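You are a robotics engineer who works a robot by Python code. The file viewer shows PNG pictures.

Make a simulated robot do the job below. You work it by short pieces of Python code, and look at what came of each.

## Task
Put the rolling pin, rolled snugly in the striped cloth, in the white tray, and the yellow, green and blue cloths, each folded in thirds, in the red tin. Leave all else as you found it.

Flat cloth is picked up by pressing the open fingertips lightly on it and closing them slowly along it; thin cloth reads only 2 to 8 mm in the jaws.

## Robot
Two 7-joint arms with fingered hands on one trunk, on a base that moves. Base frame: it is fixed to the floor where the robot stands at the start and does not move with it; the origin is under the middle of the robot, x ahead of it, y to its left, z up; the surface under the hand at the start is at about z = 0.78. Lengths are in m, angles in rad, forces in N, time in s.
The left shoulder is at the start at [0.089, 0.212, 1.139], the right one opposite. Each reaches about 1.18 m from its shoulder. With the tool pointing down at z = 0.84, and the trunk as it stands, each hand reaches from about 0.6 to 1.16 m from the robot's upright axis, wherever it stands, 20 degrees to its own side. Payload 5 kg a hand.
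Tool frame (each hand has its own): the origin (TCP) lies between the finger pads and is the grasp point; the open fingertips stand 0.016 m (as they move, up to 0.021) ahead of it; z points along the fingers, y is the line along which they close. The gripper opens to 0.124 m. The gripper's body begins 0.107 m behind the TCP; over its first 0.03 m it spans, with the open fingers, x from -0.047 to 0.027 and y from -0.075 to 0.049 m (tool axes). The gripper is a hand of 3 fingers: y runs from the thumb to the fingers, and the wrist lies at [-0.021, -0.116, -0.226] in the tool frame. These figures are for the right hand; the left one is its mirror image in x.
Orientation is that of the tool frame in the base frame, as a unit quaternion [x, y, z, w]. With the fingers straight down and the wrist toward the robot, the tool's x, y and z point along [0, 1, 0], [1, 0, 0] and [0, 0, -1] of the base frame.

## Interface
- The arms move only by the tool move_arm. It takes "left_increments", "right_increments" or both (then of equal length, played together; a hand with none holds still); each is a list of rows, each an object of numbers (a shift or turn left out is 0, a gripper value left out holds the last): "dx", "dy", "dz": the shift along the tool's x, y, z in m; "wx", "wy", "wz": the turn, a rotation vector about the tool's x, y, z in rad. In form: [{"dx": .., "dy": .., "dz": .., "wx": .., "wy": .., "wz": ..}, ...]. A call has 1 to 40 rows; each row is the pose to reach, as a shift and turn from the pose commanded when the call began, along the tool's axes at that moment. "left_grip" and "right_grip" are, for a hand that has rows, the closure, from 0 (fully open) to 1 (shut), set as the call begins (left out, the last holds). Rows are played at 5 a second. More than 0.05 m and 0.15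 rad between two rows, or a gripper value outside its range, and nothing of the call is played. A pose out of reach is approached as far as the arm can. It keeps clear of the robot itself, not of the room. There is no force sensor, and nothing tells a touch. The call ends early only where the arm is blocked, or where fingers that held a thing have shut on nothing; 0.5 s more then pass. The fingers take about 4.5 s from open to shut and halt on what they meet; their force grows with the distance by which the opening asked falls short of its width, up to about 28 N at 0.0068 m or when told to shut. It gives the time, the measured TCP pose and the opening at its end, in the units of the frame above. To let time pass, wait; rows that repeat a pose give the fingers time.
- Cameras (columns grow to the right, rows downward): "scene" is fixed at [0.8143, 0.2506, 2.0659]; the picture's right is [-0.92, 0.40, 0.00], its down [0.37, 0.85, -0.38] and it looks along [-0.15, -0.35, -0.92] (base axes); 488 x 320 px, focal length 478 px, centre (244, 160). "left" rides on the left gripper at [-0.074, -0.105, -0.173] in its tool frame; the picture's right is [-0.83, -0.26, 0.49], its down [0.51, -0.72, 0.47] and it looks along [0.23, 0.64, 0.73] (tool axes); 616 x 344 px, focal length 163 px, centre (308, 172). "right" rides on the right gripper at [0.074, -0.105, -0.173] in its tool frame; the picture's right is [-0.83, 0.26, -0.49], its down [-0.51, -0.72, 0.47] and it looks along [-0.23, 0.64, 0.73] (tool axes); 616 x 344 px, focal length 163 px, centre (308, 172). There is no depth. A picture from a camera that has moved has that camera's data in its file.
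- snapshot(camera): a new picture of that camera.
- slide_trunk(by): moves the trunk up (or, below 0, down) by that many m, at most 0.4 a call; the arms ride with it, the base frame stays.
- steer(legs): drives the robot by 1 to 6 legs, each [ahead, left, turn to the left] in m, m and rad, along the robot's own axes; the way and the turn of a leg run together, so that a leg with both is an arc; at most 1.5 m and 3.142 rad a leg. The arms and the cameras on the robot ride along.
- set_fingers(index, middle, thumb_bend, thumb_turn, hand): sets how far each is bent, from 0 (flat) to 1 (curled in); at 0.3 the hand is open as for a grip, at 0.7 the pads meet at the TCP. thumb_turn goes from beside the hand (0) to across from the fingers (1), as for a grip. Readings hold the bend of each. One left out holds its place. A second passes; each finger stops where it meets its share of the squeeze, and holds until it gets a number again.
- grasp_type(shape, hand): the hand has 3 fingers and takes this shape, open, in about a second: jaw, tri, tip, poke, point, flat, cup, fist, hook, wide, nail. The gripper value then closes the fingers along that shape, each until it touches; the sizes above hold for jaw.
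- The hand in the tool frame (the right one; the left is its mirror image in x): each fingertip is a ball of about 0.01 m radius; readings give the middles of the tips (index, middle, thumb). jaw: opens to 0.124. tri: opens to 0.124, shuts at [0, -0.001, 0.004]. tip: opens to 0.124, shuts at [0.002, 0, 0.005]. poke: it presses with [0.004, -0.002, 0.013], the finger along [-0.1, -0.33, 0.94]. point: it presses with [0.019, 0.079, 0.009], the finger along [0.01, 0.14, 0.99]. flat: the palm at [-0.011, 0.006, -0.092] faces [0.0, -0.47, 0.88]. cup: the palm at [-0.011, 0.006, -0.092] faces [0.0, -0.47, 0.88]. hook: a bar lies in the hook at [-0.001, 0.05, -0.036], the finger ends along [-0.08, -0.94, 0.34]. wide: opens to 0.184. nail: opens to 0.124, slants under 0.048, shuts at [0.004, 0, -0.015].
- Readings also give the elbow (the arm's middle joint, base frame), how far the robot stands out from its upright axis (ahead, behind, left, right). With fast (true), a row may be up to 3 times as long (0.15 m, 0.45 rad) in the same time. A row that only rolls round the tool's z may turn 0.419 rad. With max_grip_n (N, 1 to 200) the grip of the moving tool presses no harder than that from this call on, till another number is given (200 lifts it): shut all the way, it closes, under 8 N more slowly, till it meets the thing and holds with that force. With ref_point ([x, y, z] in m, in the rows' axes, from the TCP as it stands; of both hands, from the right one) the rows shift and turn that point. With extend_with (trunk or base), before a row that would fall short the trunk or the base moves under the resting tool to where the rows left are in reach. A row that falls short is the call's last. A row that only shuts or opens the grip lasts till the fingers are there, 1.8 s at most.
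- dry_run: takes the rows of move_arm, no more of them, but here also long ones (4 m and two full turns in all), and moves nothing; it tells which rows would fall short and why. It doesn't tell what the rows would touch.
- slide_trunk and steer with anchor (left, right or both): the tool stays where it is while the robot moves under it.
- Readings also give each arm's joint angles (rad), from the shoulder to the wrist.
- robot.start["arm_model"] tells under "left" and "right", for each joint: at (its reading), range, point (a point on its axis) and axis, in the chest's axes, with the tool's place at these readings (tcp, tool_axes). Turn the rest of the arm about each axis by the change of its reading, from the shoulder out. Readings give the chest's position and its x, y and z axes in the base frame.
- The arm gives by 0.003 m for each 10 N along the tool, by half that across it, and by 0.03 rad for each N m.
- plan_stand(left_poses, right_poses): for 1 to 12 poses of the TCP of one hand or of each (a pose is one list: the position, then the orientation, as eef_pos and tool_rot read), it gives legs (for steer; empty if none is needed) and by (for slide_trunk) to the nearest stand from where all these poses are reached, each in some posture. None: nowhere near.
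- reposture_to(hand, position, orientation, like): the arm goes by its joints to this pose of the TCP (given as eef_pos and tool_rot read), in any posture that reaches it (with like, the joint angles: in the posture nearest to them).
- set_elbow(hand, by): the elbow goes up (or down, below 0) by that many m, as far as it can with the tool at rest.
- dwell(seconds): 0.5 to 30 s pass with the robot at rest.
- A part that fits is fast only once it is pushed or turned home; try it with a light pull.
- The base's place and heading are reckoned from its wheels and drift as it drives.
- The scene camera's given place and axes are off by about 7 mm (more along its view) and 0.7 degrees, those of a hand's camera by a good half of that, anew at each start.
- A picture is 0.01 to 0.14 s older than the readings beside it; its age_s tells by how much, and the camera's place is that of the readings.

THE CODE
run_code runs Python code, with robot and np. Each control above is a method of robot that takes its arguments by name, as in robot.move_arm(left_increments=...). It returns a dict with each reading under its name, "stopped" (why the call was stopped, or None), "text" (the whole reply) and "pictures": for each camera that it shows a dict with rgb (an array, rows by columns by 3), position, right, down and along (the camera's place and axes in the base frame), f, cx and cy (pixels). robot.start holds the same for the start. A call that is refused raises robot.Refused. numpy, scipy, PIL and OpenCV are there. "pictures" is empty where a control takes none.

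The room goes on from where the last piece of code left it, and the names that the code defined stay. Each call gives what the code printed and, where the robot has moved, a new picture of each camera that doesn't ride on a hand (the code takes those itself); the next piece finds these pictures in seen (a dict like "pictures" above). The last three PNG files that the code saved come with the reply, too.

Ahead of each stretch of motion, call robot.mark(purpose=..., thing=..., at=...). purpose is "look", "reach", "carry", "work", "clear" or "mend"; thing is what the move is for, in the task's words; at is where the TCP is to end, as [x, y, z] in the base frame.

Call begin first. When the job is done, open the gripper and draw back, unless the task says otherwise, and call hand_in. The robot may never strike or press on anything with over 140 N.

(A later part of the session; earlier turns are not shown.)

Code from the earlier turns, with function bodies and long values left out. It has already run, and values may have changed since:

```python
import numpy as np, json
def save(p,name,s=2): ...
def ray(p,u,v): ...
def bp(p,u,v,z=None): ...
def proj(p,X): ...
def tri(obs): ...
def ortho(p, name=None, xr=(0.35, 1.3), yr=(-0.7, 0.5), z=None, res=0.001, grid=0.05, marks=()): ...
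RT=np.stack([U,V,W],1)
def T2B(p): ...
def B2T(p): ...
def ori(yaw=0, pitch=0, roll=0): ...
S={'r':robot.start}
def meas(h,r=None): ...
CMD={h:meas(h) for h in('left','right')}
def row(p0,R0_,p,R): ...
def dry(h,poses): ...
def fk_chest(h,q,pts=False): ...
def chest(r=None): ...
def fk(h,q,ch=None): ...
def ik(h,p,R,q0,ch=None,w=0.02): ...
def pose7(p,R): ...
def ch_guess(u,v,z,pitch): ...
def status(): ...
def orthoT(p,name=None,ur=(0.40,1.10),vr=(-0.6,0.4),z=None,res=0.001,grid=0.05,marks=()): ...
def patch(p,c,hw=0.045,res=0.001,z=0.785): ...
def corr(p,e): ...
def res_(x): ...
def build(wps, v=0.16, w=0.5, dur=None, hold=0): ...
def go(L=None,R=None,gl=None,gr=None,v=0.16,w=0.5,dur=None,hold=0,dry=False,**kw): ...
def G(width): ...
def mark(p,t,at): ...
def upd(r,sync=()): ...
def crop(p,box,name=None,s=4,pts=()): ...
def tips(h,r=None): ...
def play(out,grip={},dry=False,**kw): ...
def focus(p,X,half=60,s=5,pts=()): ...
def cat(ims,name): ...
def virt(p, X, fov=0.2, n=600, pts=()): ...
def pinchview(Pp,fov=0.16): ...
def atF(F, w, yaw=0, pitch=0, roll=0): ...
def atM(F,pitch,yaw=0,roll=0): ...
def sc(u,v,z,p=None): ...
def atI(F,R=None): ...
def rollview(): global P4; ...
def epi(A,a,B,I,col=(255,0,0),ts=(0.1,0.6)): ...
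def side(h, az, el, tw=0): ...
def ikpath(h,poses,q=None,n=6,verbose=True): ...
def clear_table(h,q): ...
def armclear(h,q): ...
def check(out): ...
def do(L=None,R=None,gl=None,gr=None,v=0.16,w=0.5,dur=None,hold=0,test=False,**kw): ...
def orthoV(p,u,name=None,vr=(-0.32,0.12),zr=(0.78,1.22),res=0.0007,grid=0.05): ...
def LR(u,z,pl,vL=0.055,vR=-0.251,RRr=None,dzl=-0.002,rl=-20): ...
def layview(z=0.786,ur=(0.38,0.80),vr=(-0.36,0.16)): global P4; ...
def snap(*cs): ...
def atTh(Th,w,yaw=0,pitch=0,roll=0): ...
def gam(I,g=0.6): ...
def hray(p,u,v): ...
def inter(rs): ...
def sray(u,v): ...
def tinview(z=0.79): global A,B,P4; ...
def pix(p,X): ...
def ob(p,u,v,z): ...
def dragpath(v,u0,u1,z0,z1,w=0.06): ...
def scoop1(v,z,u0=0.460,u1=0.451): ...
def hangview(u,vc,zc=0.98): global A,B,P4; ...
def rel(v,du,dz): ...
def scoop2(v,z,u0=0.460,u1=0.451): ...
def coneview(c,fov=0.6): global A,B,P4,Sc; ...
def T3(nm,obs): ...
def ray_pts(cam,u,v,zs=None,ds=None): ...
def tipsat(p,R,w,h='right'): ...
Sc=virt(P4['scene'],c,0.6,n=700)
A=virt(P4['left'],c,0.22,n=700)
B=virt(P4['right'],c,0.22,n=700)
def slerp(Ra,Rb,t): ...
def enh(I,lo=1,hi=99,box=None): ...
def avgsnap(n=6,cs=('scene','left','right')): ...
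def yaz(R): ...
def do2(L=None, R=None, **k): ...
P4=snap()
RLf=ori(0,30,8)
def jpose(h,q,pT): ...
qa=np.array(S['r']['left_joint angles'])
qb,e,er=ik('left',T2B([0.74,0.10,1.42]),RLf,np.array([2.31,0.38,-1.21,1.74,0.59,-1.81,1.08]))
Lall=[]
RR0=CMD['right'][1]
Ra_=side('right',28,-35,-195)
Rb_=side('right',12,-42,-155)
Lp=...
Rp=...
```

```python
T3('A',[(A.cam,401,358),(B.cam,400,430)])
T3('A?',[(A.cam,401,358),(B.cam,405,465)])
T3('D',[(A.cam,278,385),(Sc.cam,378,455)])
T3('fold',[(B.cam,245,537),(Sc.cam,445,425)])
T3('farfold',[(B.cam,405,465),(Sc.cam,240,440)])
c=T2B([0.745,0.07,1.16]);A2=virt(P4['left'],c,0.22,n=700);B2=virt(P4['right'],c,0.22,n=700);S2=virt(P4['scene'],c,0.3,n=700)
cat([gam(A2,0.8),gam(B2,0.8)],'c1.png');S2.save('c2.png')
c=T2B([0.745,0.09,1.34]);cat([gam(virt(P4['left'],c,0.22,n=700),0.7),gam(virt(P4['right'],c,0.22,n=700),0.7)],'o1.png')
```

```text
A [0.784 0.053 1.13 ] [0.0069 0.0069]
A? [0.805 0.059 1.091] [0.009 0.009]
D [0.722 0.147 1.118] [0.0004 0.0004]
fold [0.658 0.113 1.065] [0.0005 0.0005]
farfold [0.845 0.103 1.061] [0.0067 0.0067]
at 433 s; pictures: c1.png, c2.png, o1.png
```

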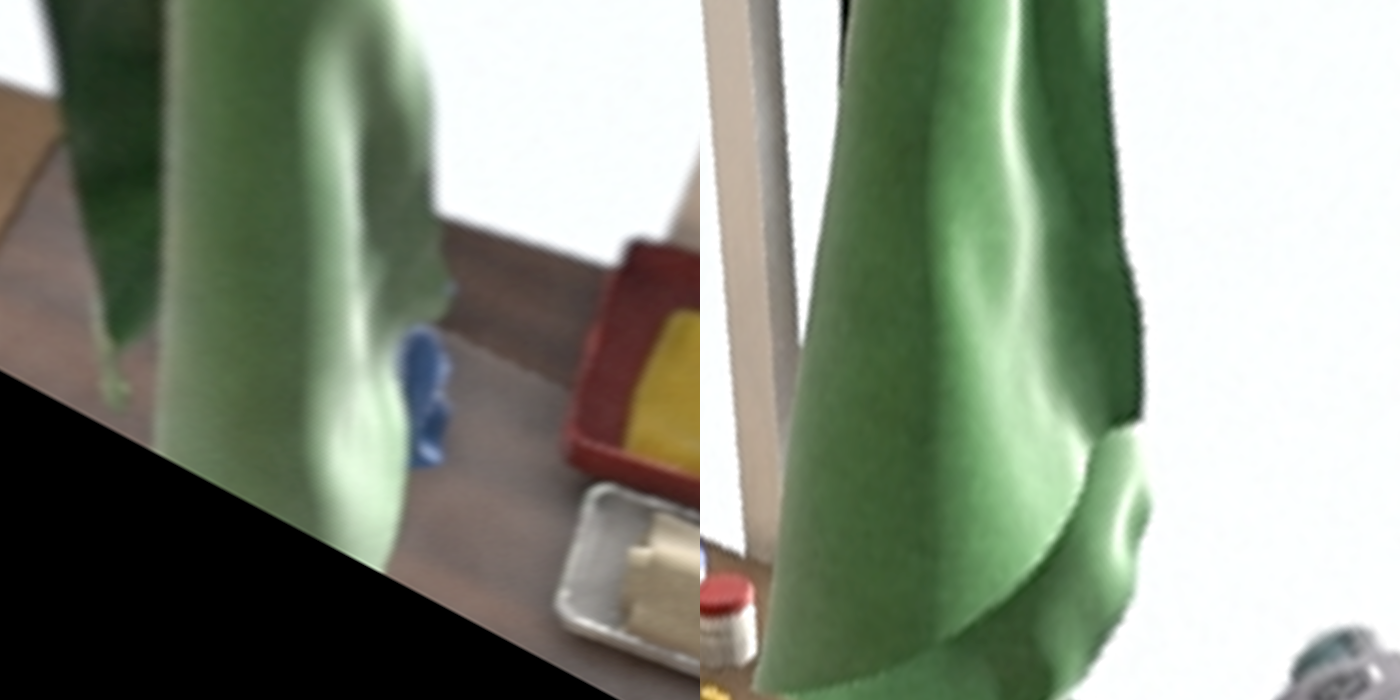

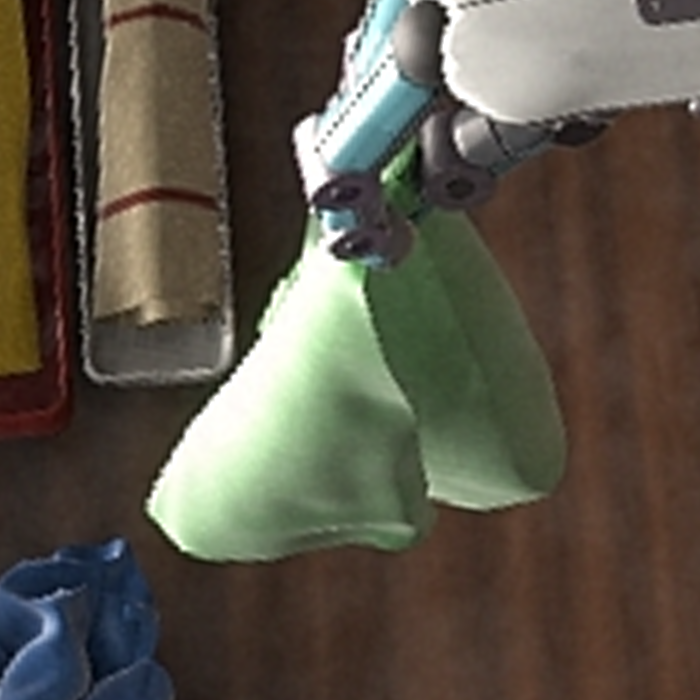

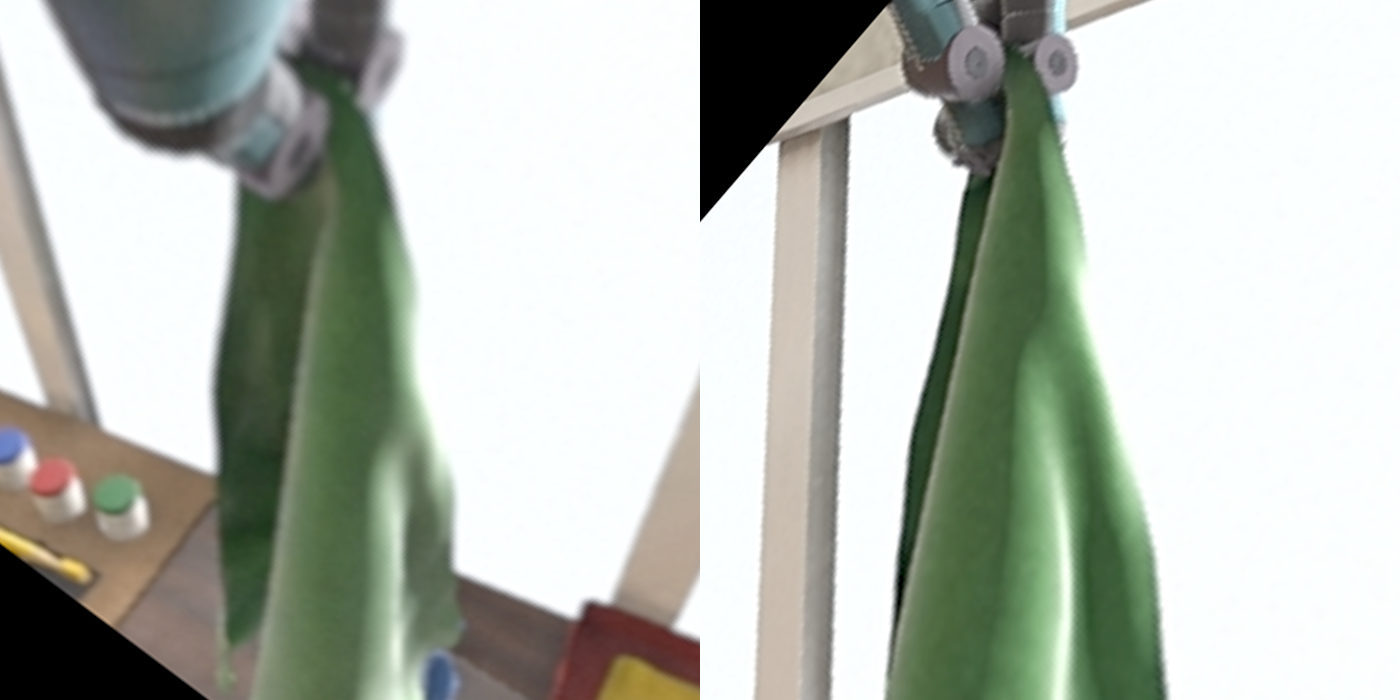

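```python
T3('A LR',[(A2.cam,448,312),(B2.cam,442,420)])
T3('A LS',[(A2.cam,448,312),(S2.cam,262,330)])
T3('A RS',[(B2.cam,442,420),(S2.cam,262,330)])
T3('tipB',[(B.cam,338,590),(Sc.cam,378,455)])
for yaw in (-50,-65,-80):
    print(yaw);q=ikpath('left',[([0.72,0.08,1.43],ori(yaw,25,5))],n=10)
for az in (75,90,100):
    print(az);q=ikpath('right',[([0.70,-0.09,1.17],side('right',az,-6)),([0.705,0.02,1.165],side('right',az,-6))],n=10)
```

```text
A LR [0.78  0.052 1.132] [0.0054 0.0054]
A LS [0.783 0.049 1.134] [0.0007 0.0007]
A RS [0.78  0.053 1.132] [0.0047 0.0047]
tipB [0.728 0.104 0.982] [0.0156 0.0156]
-50
left [ 2.45  0.93 -1.37  1.58  1.88 -1.   -0.13] 0.0 0.0 elb [0.29 0.47 1.36] wr [0.59 0.23 1.59]
-65
left [ 2.36  0.88 -1.26  1.43  2.12 -1.12 -0.48] 0.0 0.0 elb [0.32 0.45 1.35] wr [0.64 0.26 1.59]
-80
left [ 2.3   0.79 -1.18  1.25  2.29 -1.33 -0.76] 0.0 0.0 elb [0.35 0.42 1.34] wr [0.69 0.28 1.59]
75
right [ 1.09  0.46 -0.45  2.06  0.66 -0.82  1.67] 0.0 0.0 elb [ 0.27 -0.51  0.9 ] wr [ 0.53 -0.28  1.17]
right [ 1.13  0.25 -0.55  2.    0.44 -0.88  1.72] 0.0 0.0 elb [ 0.3  -0.41  0.88] wr [ 0.53 -0.17  1.17]
90
right [ 1.18  0.55 -0.5   1.91  1.2  -0.72  1.29] 0.0 0.0 elb [ 0.29 -0.55  0.94] wr [ 0.58 -0.32  1.17]
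right [ 1.22  0.35 -0.59  1.87  0.94 -0.74  1.42] 0.0 0.0 elb [ 0.33 -0.46  0.92] wr [ 0.59 -0.21  1.17]
100
right [ 1.21  0.51 -0.47  1.8   1.52 -0.82  0.98] 0.0 0.0 elb [ 0.31 -0.53  0.94] wr [ 0.63 -0.33  1.17]
right [ 1.27  0.36 -0.58  1.76  1.31 -0.76  1.11] 0.0 0.0 elb [ 0.34 -0.47  0.94] wr [ 0.63 -0.22  1.17]
at 433 s; pictures: none, as the robot has not moved
```

```python
Rr=side('right',90,-6)
mark('reach','green cloth',[0.70,0.04,1.155])
do(L=[([0.725,0.085,1.425],ori(-55,27,6))],R=[([0.705,-0.075,1.165],Rr)],dur=[2.0],gr=G(0.034),hold=3);status()
P4=snap();c=T2B([0.71,0.04,1.16]);A2=virt(P4['left'],c,0.25,n=700);B2=virt(P4['right'],c,0.25,n=700);S2=virt(P4['scene'],c,0.3,n=700)
cat([gam(A2,0.8),gam(B2,0.8)],'c1.png');S2.save('c2.png')
```

```text
13 rows: every row is in reach
  left clearance 0.512 ik err 0.000 q_end [ 2.38  0.94 -1.3   1.56  1.95 -0.99 -0.26]
  right clearance 0.137 ik err 0.000 q_end [ 1.18  0.51 -0.5   1.9   1.17 -0.73  1.28]
left T [0.7286 0.0865 1.4229] err(T) [ 3.6  1.5 -2.1] rot err [-0.001 -0.001 -0.001] w 0.0 q [2.416, 0.941, -1.367, 1.548, 1.99, -0.958, -0.286] elbow [0.292 0.473 1.354]
right T [ 0.7043 -0.0738  1.1648] err(T) [-0.7  1.2 -0.2] rot err [0.006 0.    0.002] w 0.0343 q [1.211, 0.552, -0.562, 1.895, 1.189, -0.672, 1.312] elbow [ 0.298 -0.55   0.946]
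t 436.5
at 437 s; pictures: scene, c1.png, c2.png
```

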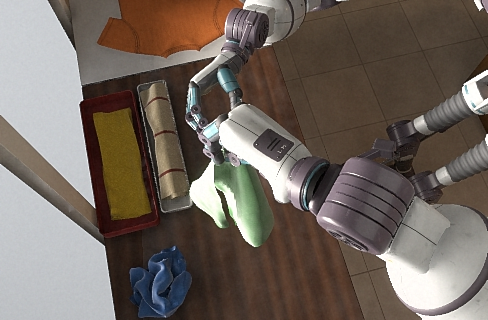

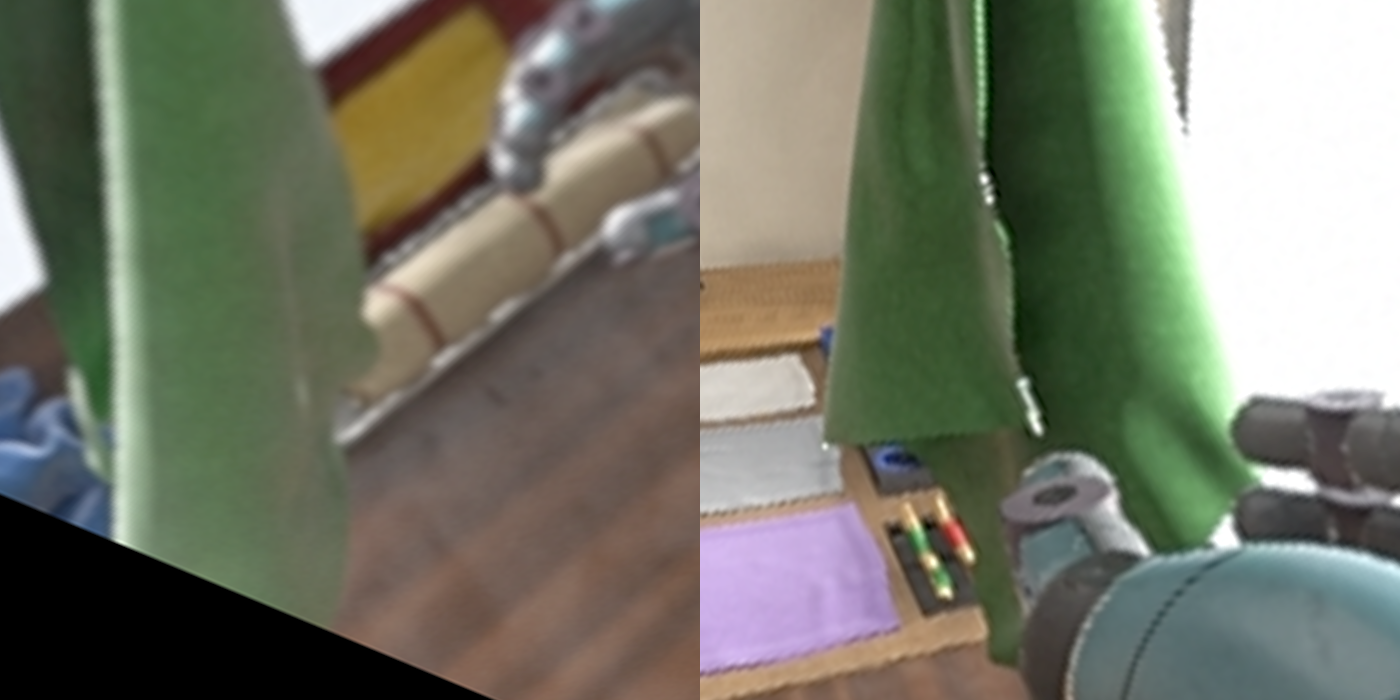

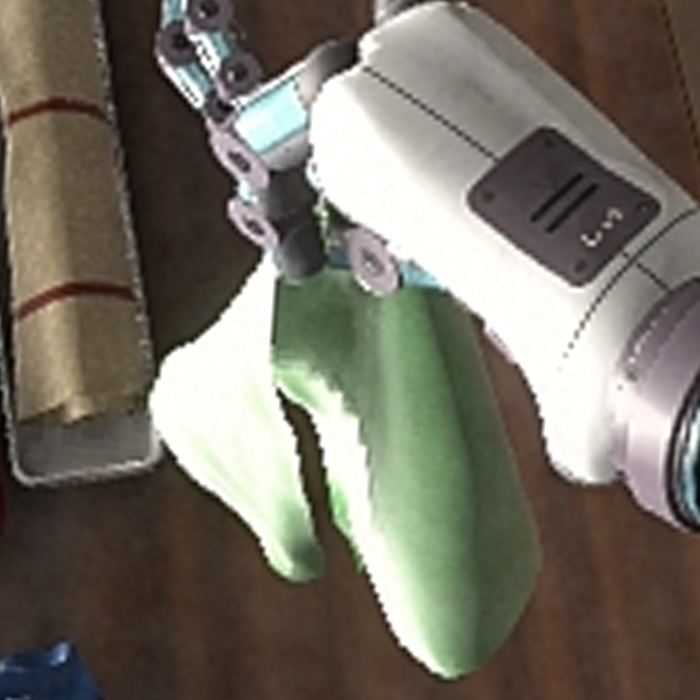

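```python
XA=T3('A LR',[(A2.cam,379,358),(B2.cam,339,432)])
XE=T3('edge',[(A2.cam,362,250),(B2.cam,310,250)])
for nm,p in(('L',(A2.cam,379,358)),('R',(B2.cam,339,432))):
    o,d=ray(*p);print(nm,np.round(B2T(o),3),np.round(RT.T@d,3),np.round(B2T(o+d*((XA-o)@d)),4))
tg=np.array([0.697,0.052,1.155])
pts=tipsat(tg,Rr,0.034)+tipsat(tg,Rr,0)
cat([gam(virt(P4['left'],c,0.25,n=700,pts=pts),0.8),gam(virt(P4['right'],c,0.25,n=700,pts=pts),0.8)],'c1.png')
```

```text
A LR [0.705 0.027 1.136] [0.0045 0.0045]
edge [0.704 0.033 1.204] [0.012 0.012]
L [0.56  0.174 1.52 ] [ 0.342 -0.339 -0.877] [0.7092 0.0261 1.1384]
R [ 0.601 -0.24   1.254] [ 0.324  0.864 -0.386] [0.701  0.0275 1.1346]
at 437 s; pictures: c1.png
```

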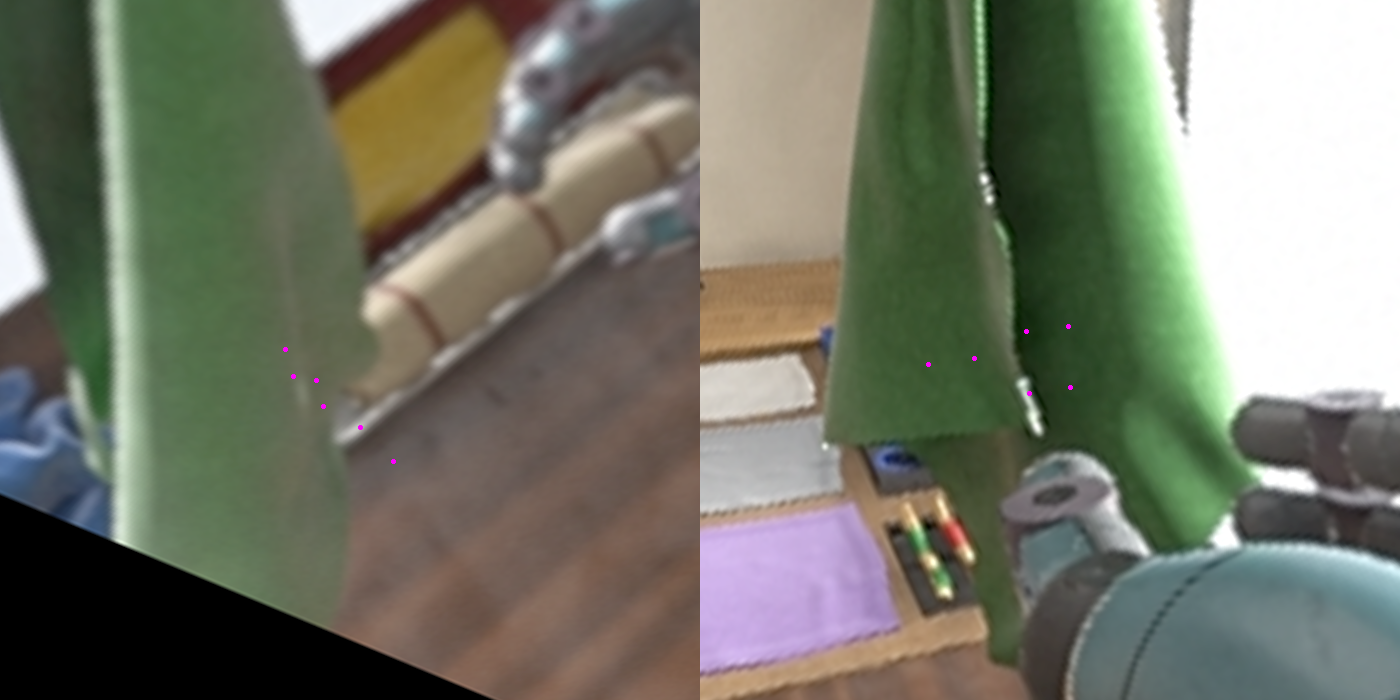

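```python
Rr=side('right',96,-4);tg=np.array([0.698,0.047,1.155]);zg=(RT.T@Rr)[:,2]
do(R=[(tg-0.055*zg,slerp(CMD['right'][1],Rr,0.8)),(tg,Rr)],dur=[0.7,0.8],hold=1);status()
P4=snap();c=T2B([0.70,0.04,1.16]);A2=virt(P4['left'],c,0.2,n=700);B2=virt(P4['right'],c,0.16,n=700)
cat([gam(A2,0.8),gam(B2,0.8)],'c1.png')
```

```text
9 rows: every row is in reach
  right clearance 0.116 ik err 0.000 q_end [ 1.25  0.36 -0.66  1.81  1.13 -0.65  1.29]
left T [0.7284 0.0864 1.4231] err(T) [ 3.4  1.4 -1.9] rot err [-0.001 -0.001 -0.001] w 0.0 q [2.417, 0.941, -1.367, 1.548, 1.99, -0.96, -0.286] elbow [0.292 0.473 1.354]
right T [0.6973 0.0474 1.1553] err(T) [-0.7  0.4  0.3] rot err [ 0.004 -0.001  0.001] w 0.0343 q [1.26, 0.365, -0.668, 1.806, 1.129, -0.648, 1.299] elbow [ 0.337 -0.465  0.932]
t 439.0
at 439 s; pictures: scene, c1.png
```

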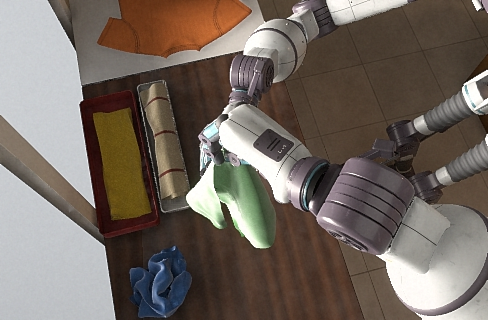

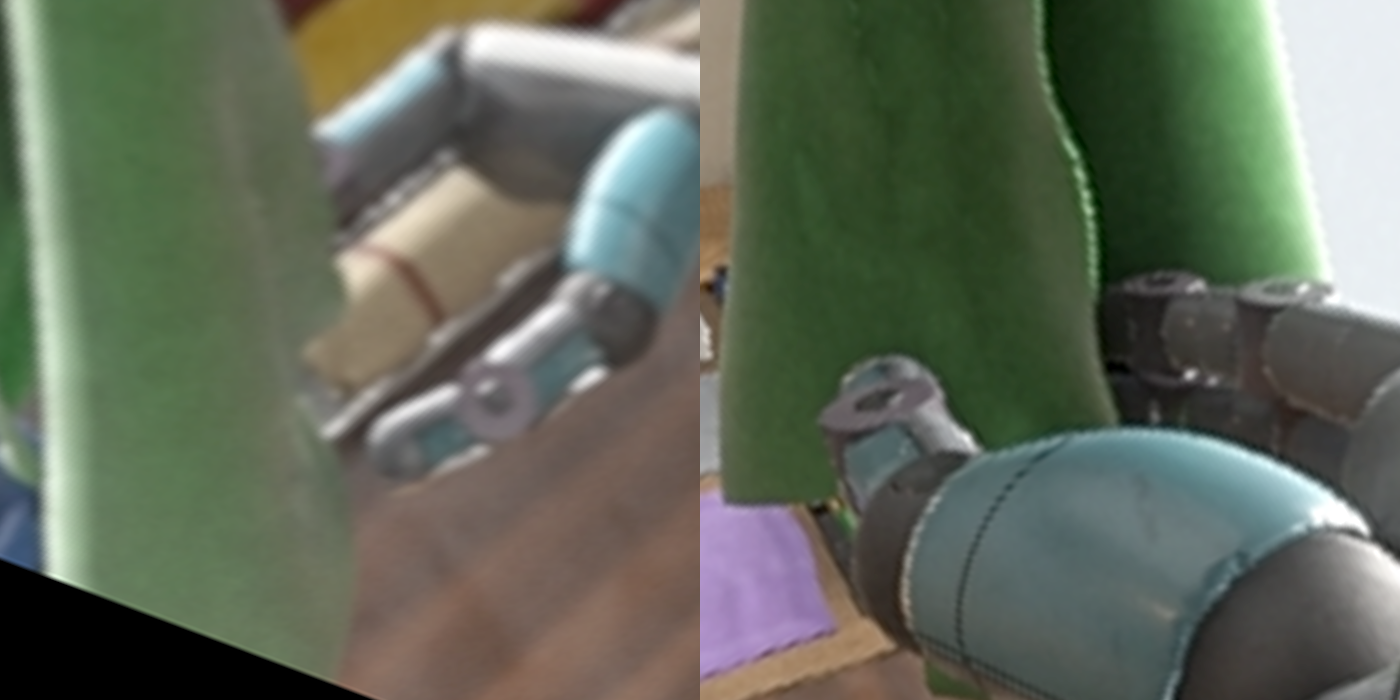

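```python
do(R=[(tg+[0.005,0.001,0],Rr)],dur=[0.6],gr=1,hold=3,max_grip_n=25);status()
P4=snap();A2=virt(P4['left'],c,0.2,n=700);B2=virt(P4['right'],c,0.16,n=700)
cat([gam(A2,0.8),gam(B2,0.8)],'c1.png')
print(np.linalg.norm(meas('left')[0]-meas('right')[0]))
RL0=CMD['left'][1];RR0=CMD['right'][1];Rf=ori(0,10)
Lp=[([0.705,0.085,1.367],slerp(RL0,Rf,0.4)),([0.675,0.068,1.275],slerp(RL0,Rf,0.75)),([0.63,0.04,1.18],Rf)]
Rp=[([0.70,-0.065,1.153],slerp(RR0,Rf,0.35)),([0.675,-0.168,1.165],slerp(RR0,Rf,0.72)),([0.633,-0.224,1.178],Rf)]
q=ikpath('left',Lp);q=ikpath('right',Rp)
do(L=Lp,R=Rp,dur=[1.2,1.1,1.1],test=True)
```

```text
6 rows: every row is in reach
  right clearance 0.116 ik err 0.000 q_end [ 1.26  0.36 -0.67  1.79  1.14 -0.64  1.29]
left T [0.7286 0.0865 1.4229] err(T) [ 3.6  1.5 -2.1] rot err [-0.001 -0.001 -0.001] w 0.0 q [2.417, 0.941, -1.367, 1.548, 1.99, -0.96, -0.286] elbow [0.292 0.473 1.354]
right T [0.7025 0.0484 1.1549] err(T) [-0.5  0.4 -0.1] rot err [ 0.004 -0.001  0.001] w 0.0 q [1.267, 0.361, -0.67, 1.791, 1.14, -0.644, 1.286] elbow [ 0.339 -0.464  0.934]
t 442.6
0.27195266132178225
left [ 2.52  0.99 -1.53  1.78  1.59 -0.98  0.35] 0.0 0.0 elb [0.26 0.49 1.37] wr [0.55 0.2  1.54]
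left [ 2.52  0.98 -1.63  1.99  1.27 -1.15  0.91] 0.0 0.0 elb [0.27 0.48 1.37] wr [0.52 0.13 1.46]
left [ 2.47  0.92 -1.71  2.16  1.1  -1.34  1.32] 0.0 0.0 elb [0.3  0.47 1.36] wr [0.48 0.06 1.38]
right [ 1.45  0.59 -0.72  1.91  1.07 -1.02  1.28] 0.0 0.0 elb [ 0.35 -0.56  1.03] wr [ 0.59 -0.27  1.26]
right [ 1.68  0.73 -0.84  2.02  0.99 -1.42  1.17] 0.0 0.0 elb [ 0.35 -0.61  1.12] wr [ 0.54 -0.28  1.35]
right [ 1.85  0.76 -0.98  2.14  0.88 -1.73  1.09] 0.0 0.0 elb [ 0.36 -0.62  1.18] wr [ 0.48 -0.25  1.38]
17 rows: every row is in reach
  left clearance 0.512 ik err 0.000 q_end [ 2.45  0.92 -1.7   2.16  1.1  -1.35  1.31]
  right clearance 0.122 ik err 0.000 q_end [ 1.84  0.76 -0.98  2.14  0.88 -1.73  1.09]
at 444 s; pictures: scene, c1.png
```

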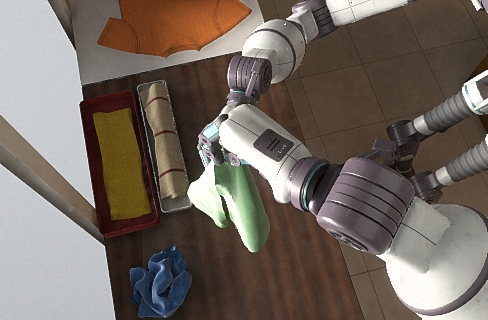

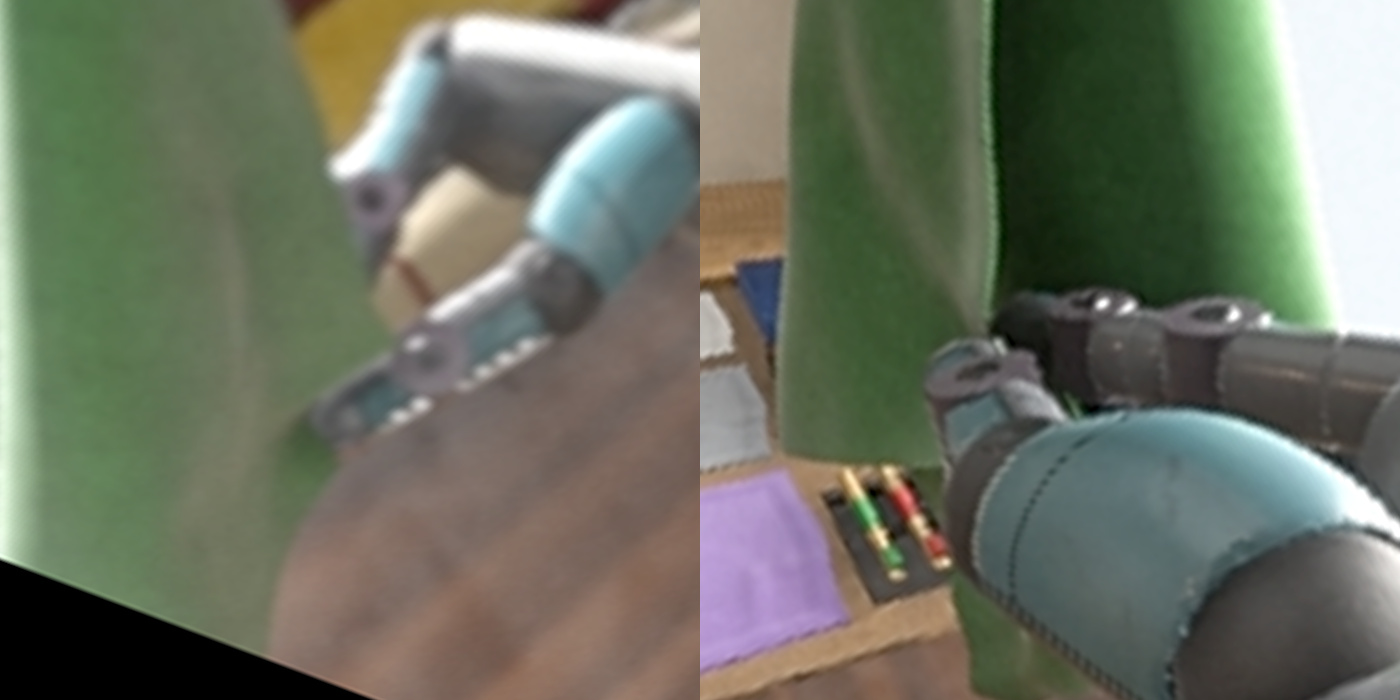

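```python
Rf=ori(0,6)
Lp=[([0.70,0.085,1.365],slerp(RL0,Rf,0.4)),([0.66,0.068,1.268],slerp(RL0,Rf,0.75)),([0.597,0.041,1.162],Rf)]
Rp=[([0.695,-0.065,1.152],slerp(RR0,Rf,0.35)),([0.66,-0.168,1.158],slerp(RR0,Rf,0.72)),([0.60,-0.224,1.16],Rf)]
mark('work','green cloth',Lp[-1][0])
do(L=Lp,R=Rp,dur=[1.2,1.1,1.2],hold=3);status()
hangview(0.60,-0.09,1.0)
```

```text
21 rows: every row is in reach
  left clearance 0.508 ik err 0.000 q_end [ 2.47  0.94 -1.71  2.21  1.16 -1.37  1.33]
  right clearance 0.122 ik err 0.000 q_end [ 1.83  0.77 -0.98  2.19  0.95 -1.78  1.13]
left T [0.5998 0.0419 1.1598] err(T) [ 2.8  0.9 -2.2] rot err [ 0.007 -0.002 -0.   ] w 0.0 q [2.492, 0.934, -1.749, 2.199, 1.168, -1.349, 1.333] elbow [0.29  0.471 1.364]
right T [ 0.5993 -0.2235  1.16  ] err(T) [-0.7  0.5  0. ] rot err [ 0.003  0.002 -0.004] w 0.0 q [1.836, 0.777, -0.981, 2.189, 0.951, -1.772, 1.134] elbow [ 0.353 -0.63   1.178]
t 448.8
at 449 s; pictures: scene, c1.png, c2.png, o1.png
```

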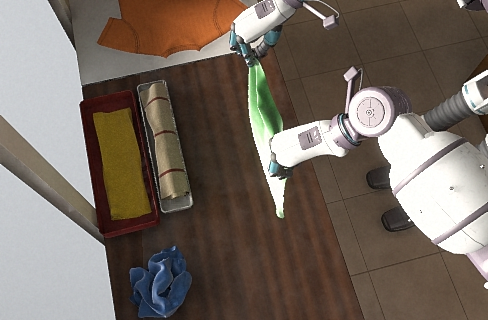

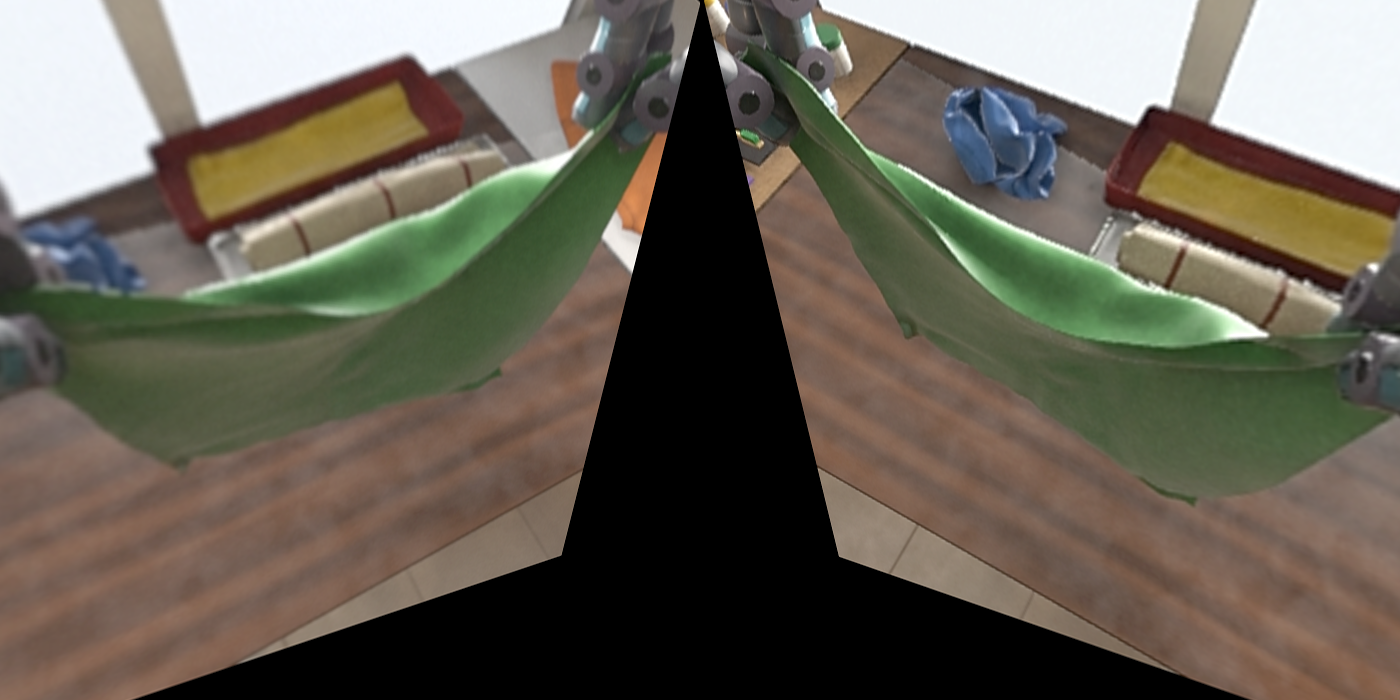

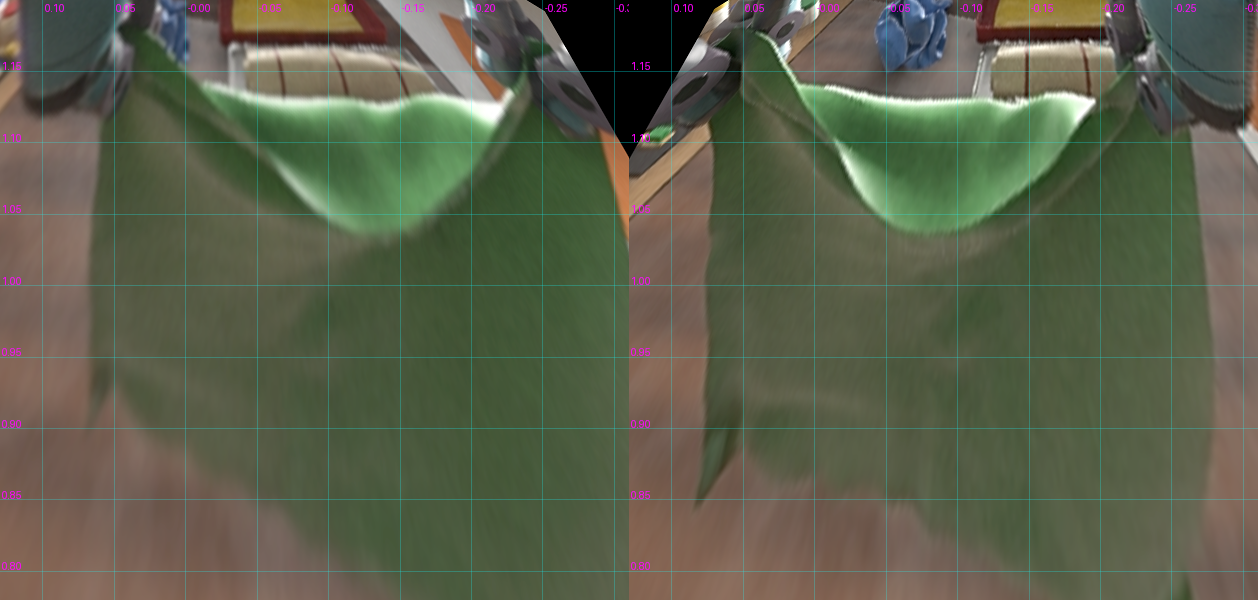

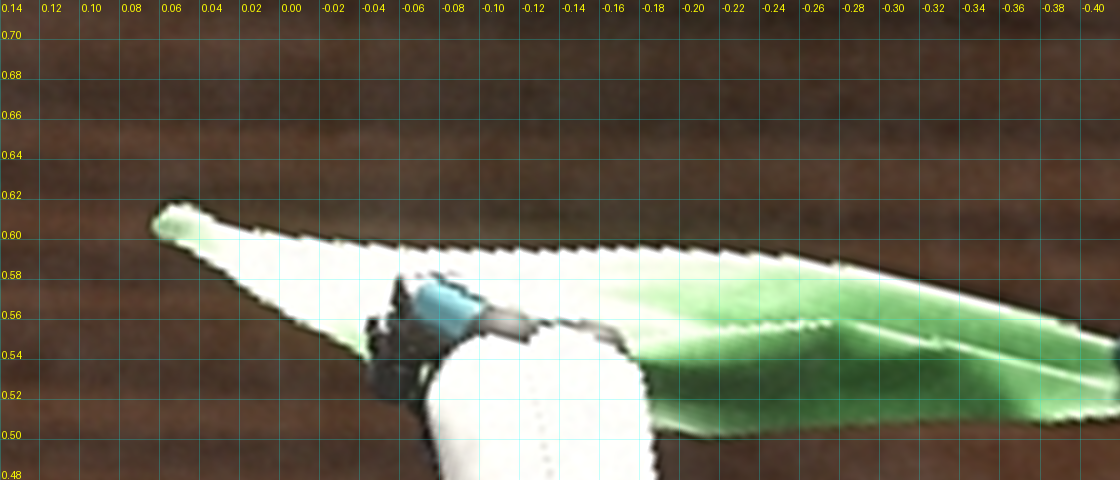

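```python
T3('BL',[(A.cam,185,473),(B.cam,208,338)])
T3('BR',[(A.cam,500,375),(B.cam,495,503)])
o,d=ray(P4['scene'],281,217);print('scene BL ray',[np.round(B2T(o+d*((z-o[2])/d[2])),3) for z in (0.83,0.85,0.87)])
T3('BLs',[(P4['scene'],281,217),(B.cam,208,338)])
T3('BLs',[(P4['scene'],281,217),(A.cam,185,473)])
# top edge: match along epipolar lines
eA=[(20,286),(100,290),(180,297),(240,283),(300,263),(360,243),(420,213),(470,185),(520,167),(570,150),(620,105),(640,70)]
eB=[(60,52),(110,95),(165,150),(220,178),(280,212),(340,243),(400,262),(450,287),(500,300),(560,335),(620,335),(670,332)]
def dense(e,n=300):
    e=np.array(e,float);t=np.r_[0,np.cumsum(np.linalg.norm(np.diff(e,axis=0),axis=1))];s=np.linspace(0,t[-1],n);return np.c_[np.interp(s,t,e[:,0]),np.interp(s,t,e[:,1])]
for a in eA[2:10]:
    best=min(((tri([(A.cam,*a),(B.cam,*b)])) for b in dense(eB)),key=lambda x:x[1][0]);print(a,np.round(B2T(best[0]),3),round(best[1][0],4))
pinchview(P4)
```

```text
BL [0.603 0.073 0.866] [0.0066 0.0066]
BR [ 0.573 -0.249  0.844] [0.0098 0.0098]
scene BL ray [array([0.586, 0.058, 0.83 ]), array([0.588, 0.063, 0.85 ]), array([0.591, 0.068, 0.87 ])]
BLs [0.593 0.068 0.873] [0.0015 0.0015]
BLs [0.598 0.071 0.894] [0.0048 0.0048]
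(180, 297) [ 0.58  -0.013  1.17 ] 0.0
(240, 283) [ 0.596 -0.035  1.14 ] 0.0
(300, 263) [ 0.588 -0.061  1.148] 0.0
(360, 243) [ 0.591 -0.09   1.14 ] 0.0
(420, 213) [ 0.603 -0.13   1.125] 0.0
(470, 185) [ 0.539 -0.091  1.228] 0.0
(520, 167) [ 0.535 -0.101  1.233] 0.0
(570, 150) [ 0.532 -0.112  1.235] 0.0
at 449 s; pictures: c1.png, c2.png
```

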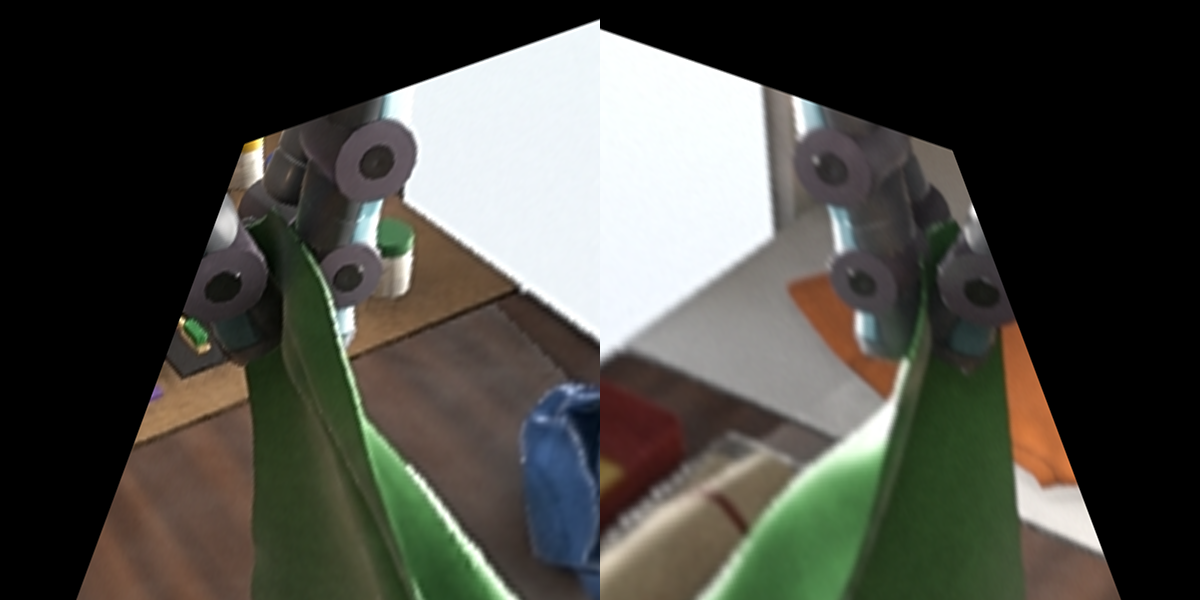

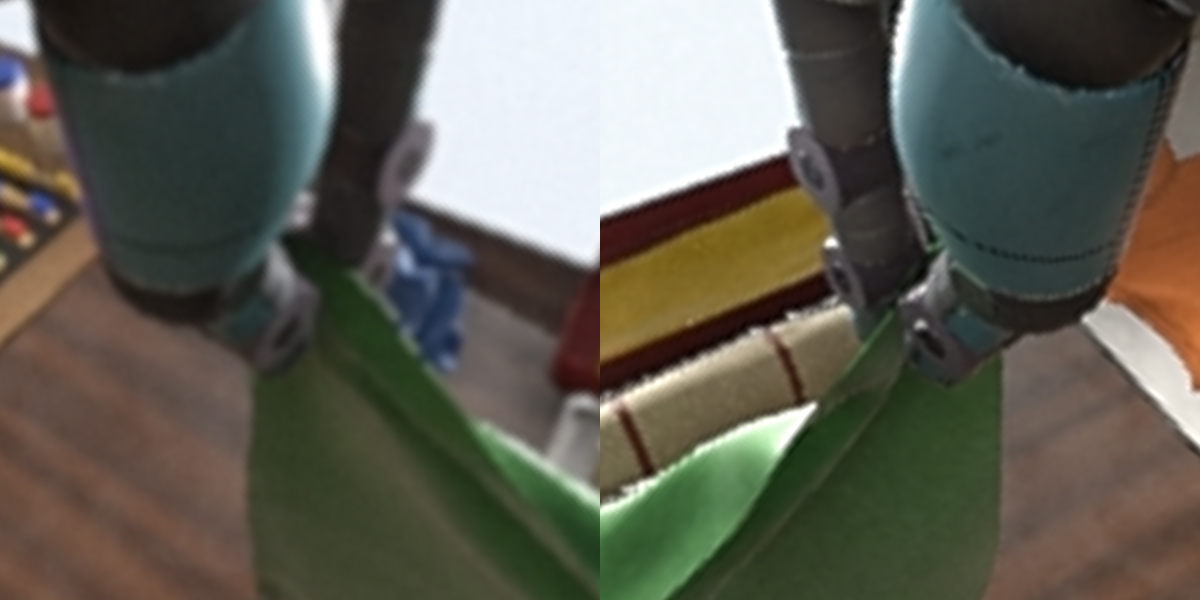

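```python
def both(P,vL,vR,duL=-0.003,dzL=0.002):
    vL=np.broadcast_to(vL,(len(P),));vR=np.broadcast_to(vR,(len(P),))
    return dict(L=[([u+duL,a,z+dzL],ori(0,p)) for (u,z,p),a in zip(P,vL)],R=[([u,b,z],ori(0,p)) for (u,z,p),b in zip(P,vR)])
vL,vR=0.050,-0.2325
mark('work','green cloth',[0.728,vL,0.897])
do(**both([(0.50,1.128,-9)],vL,vR),dur=[1.3],hold=2);status()
hangview(0.50,-0.09,0.98)
```

```text
9 rows: every row is in reach
  left clearance 0.510 ik err 0.000 q_end [ 2.51  0.99 -1.74  2.31  1.43 -1.44  1.34]
  right clearance 0.333 ik err 0.000 q_end [ 1.8   0.81 -0.94  2.29  1.23 -1.91  1.25]
left T [0.4995 0.0505 1.1285] err(T) [ 2.5  0.5 -1.5] rot err [ 0.005 -0.001  0.003] w 0.0 q [2.524, 0.988, -1.759, 2.3, 1.436, -1.429, 1.328] elbow [0.268 0.488 1.364]
right T [ 0.4996 -0.2316  1.1276] err(T) [-0.4  0.9 -0.4] rot err [-0.003  0.005  0.001] w 0.0 q [1.969, 0.876, -1.133, 2.292, 1.29, -1.78, 1.302] elbow [ 0.327 -0.662  1.225]
t 451.6
at 452 s; pictures: scene, c1.png, c2.png, o1.png
```

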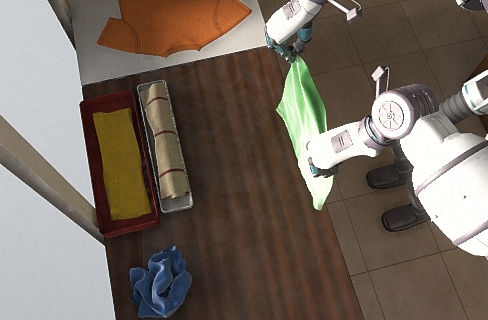

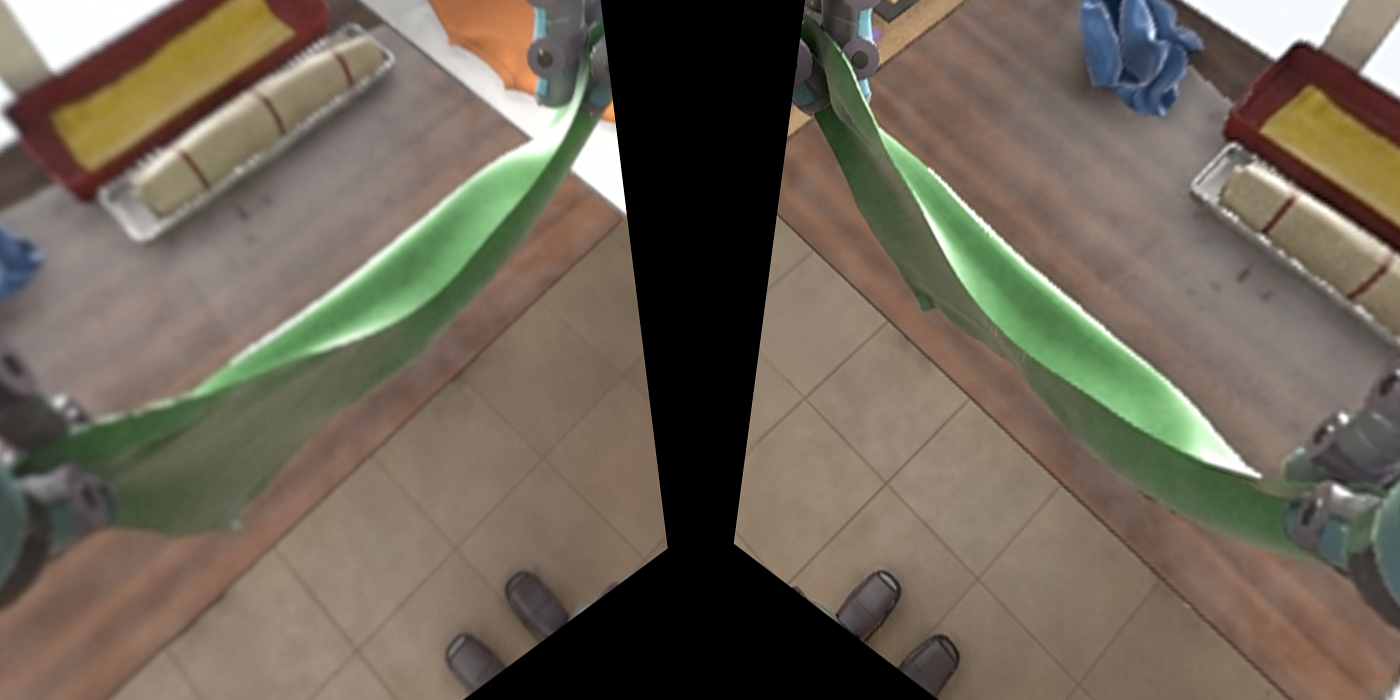

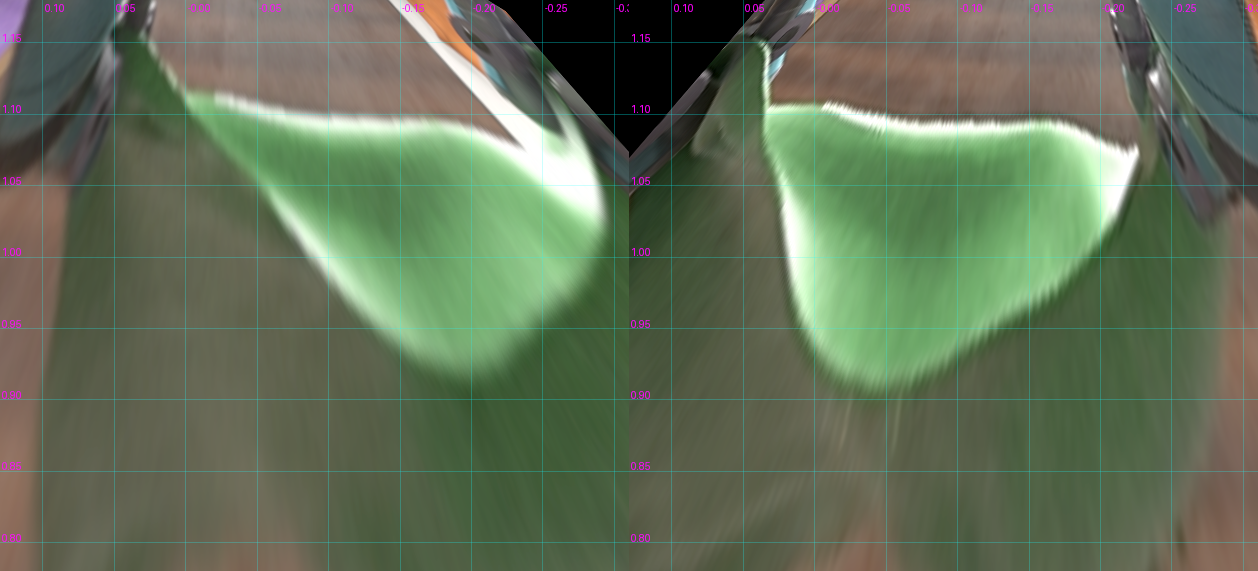

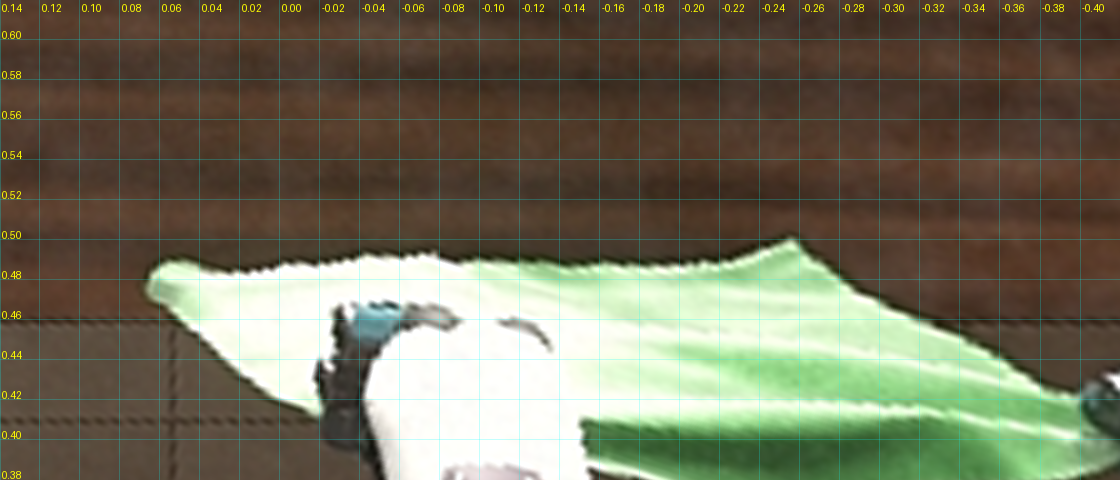

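```python
vL,vR=0.0545,-0.2375
P=[(0.478,1.107,-14),(0.505,1.088,-10),(0.55,1.054,-4),(0.64,0.973,3)]
do(**both(P,vL,vR),dur=[0.7,0.5,0.5,0.9]);status()
layview(0.786,(0.42,0.80),(-0.32,0.14))
```

```text
13 rows: every row is in reach
  left clearance 0.334 ik err 0.000 q_end [ 2.25  0.91 -1.91  2.13  0.87 -1.17  1.43]
  right clearance 0.307 ik err 0.000 q_end [ 1.75  0.86 -1.31  2.11  0.77 -1.43  1.21]
left T [0.6386 0.0546 0.9722] err(T) [ 1.6  0.1 -2.8] rot err [0.013 0.    0.004] w 0.0 q [2.25, 0.908, -1.906, 2.117, 0.888, -1.166, 1.412] elbow [0.322 0.464 1.287]
right T [ 0.6383 -0.2351  0.9716] err(T) [-1.7  2.4 -1.4] rot err [0.013 0.006 0.001] w 0.0 q [1.747, 0.857, -1.307, 2.103, 0.778, -1.438, 1.206] elbow [ 0.323 -0.655  1.142]
t 457.2
at 458 s; pictures: scene, o1.png, o2.png, o3.png
```

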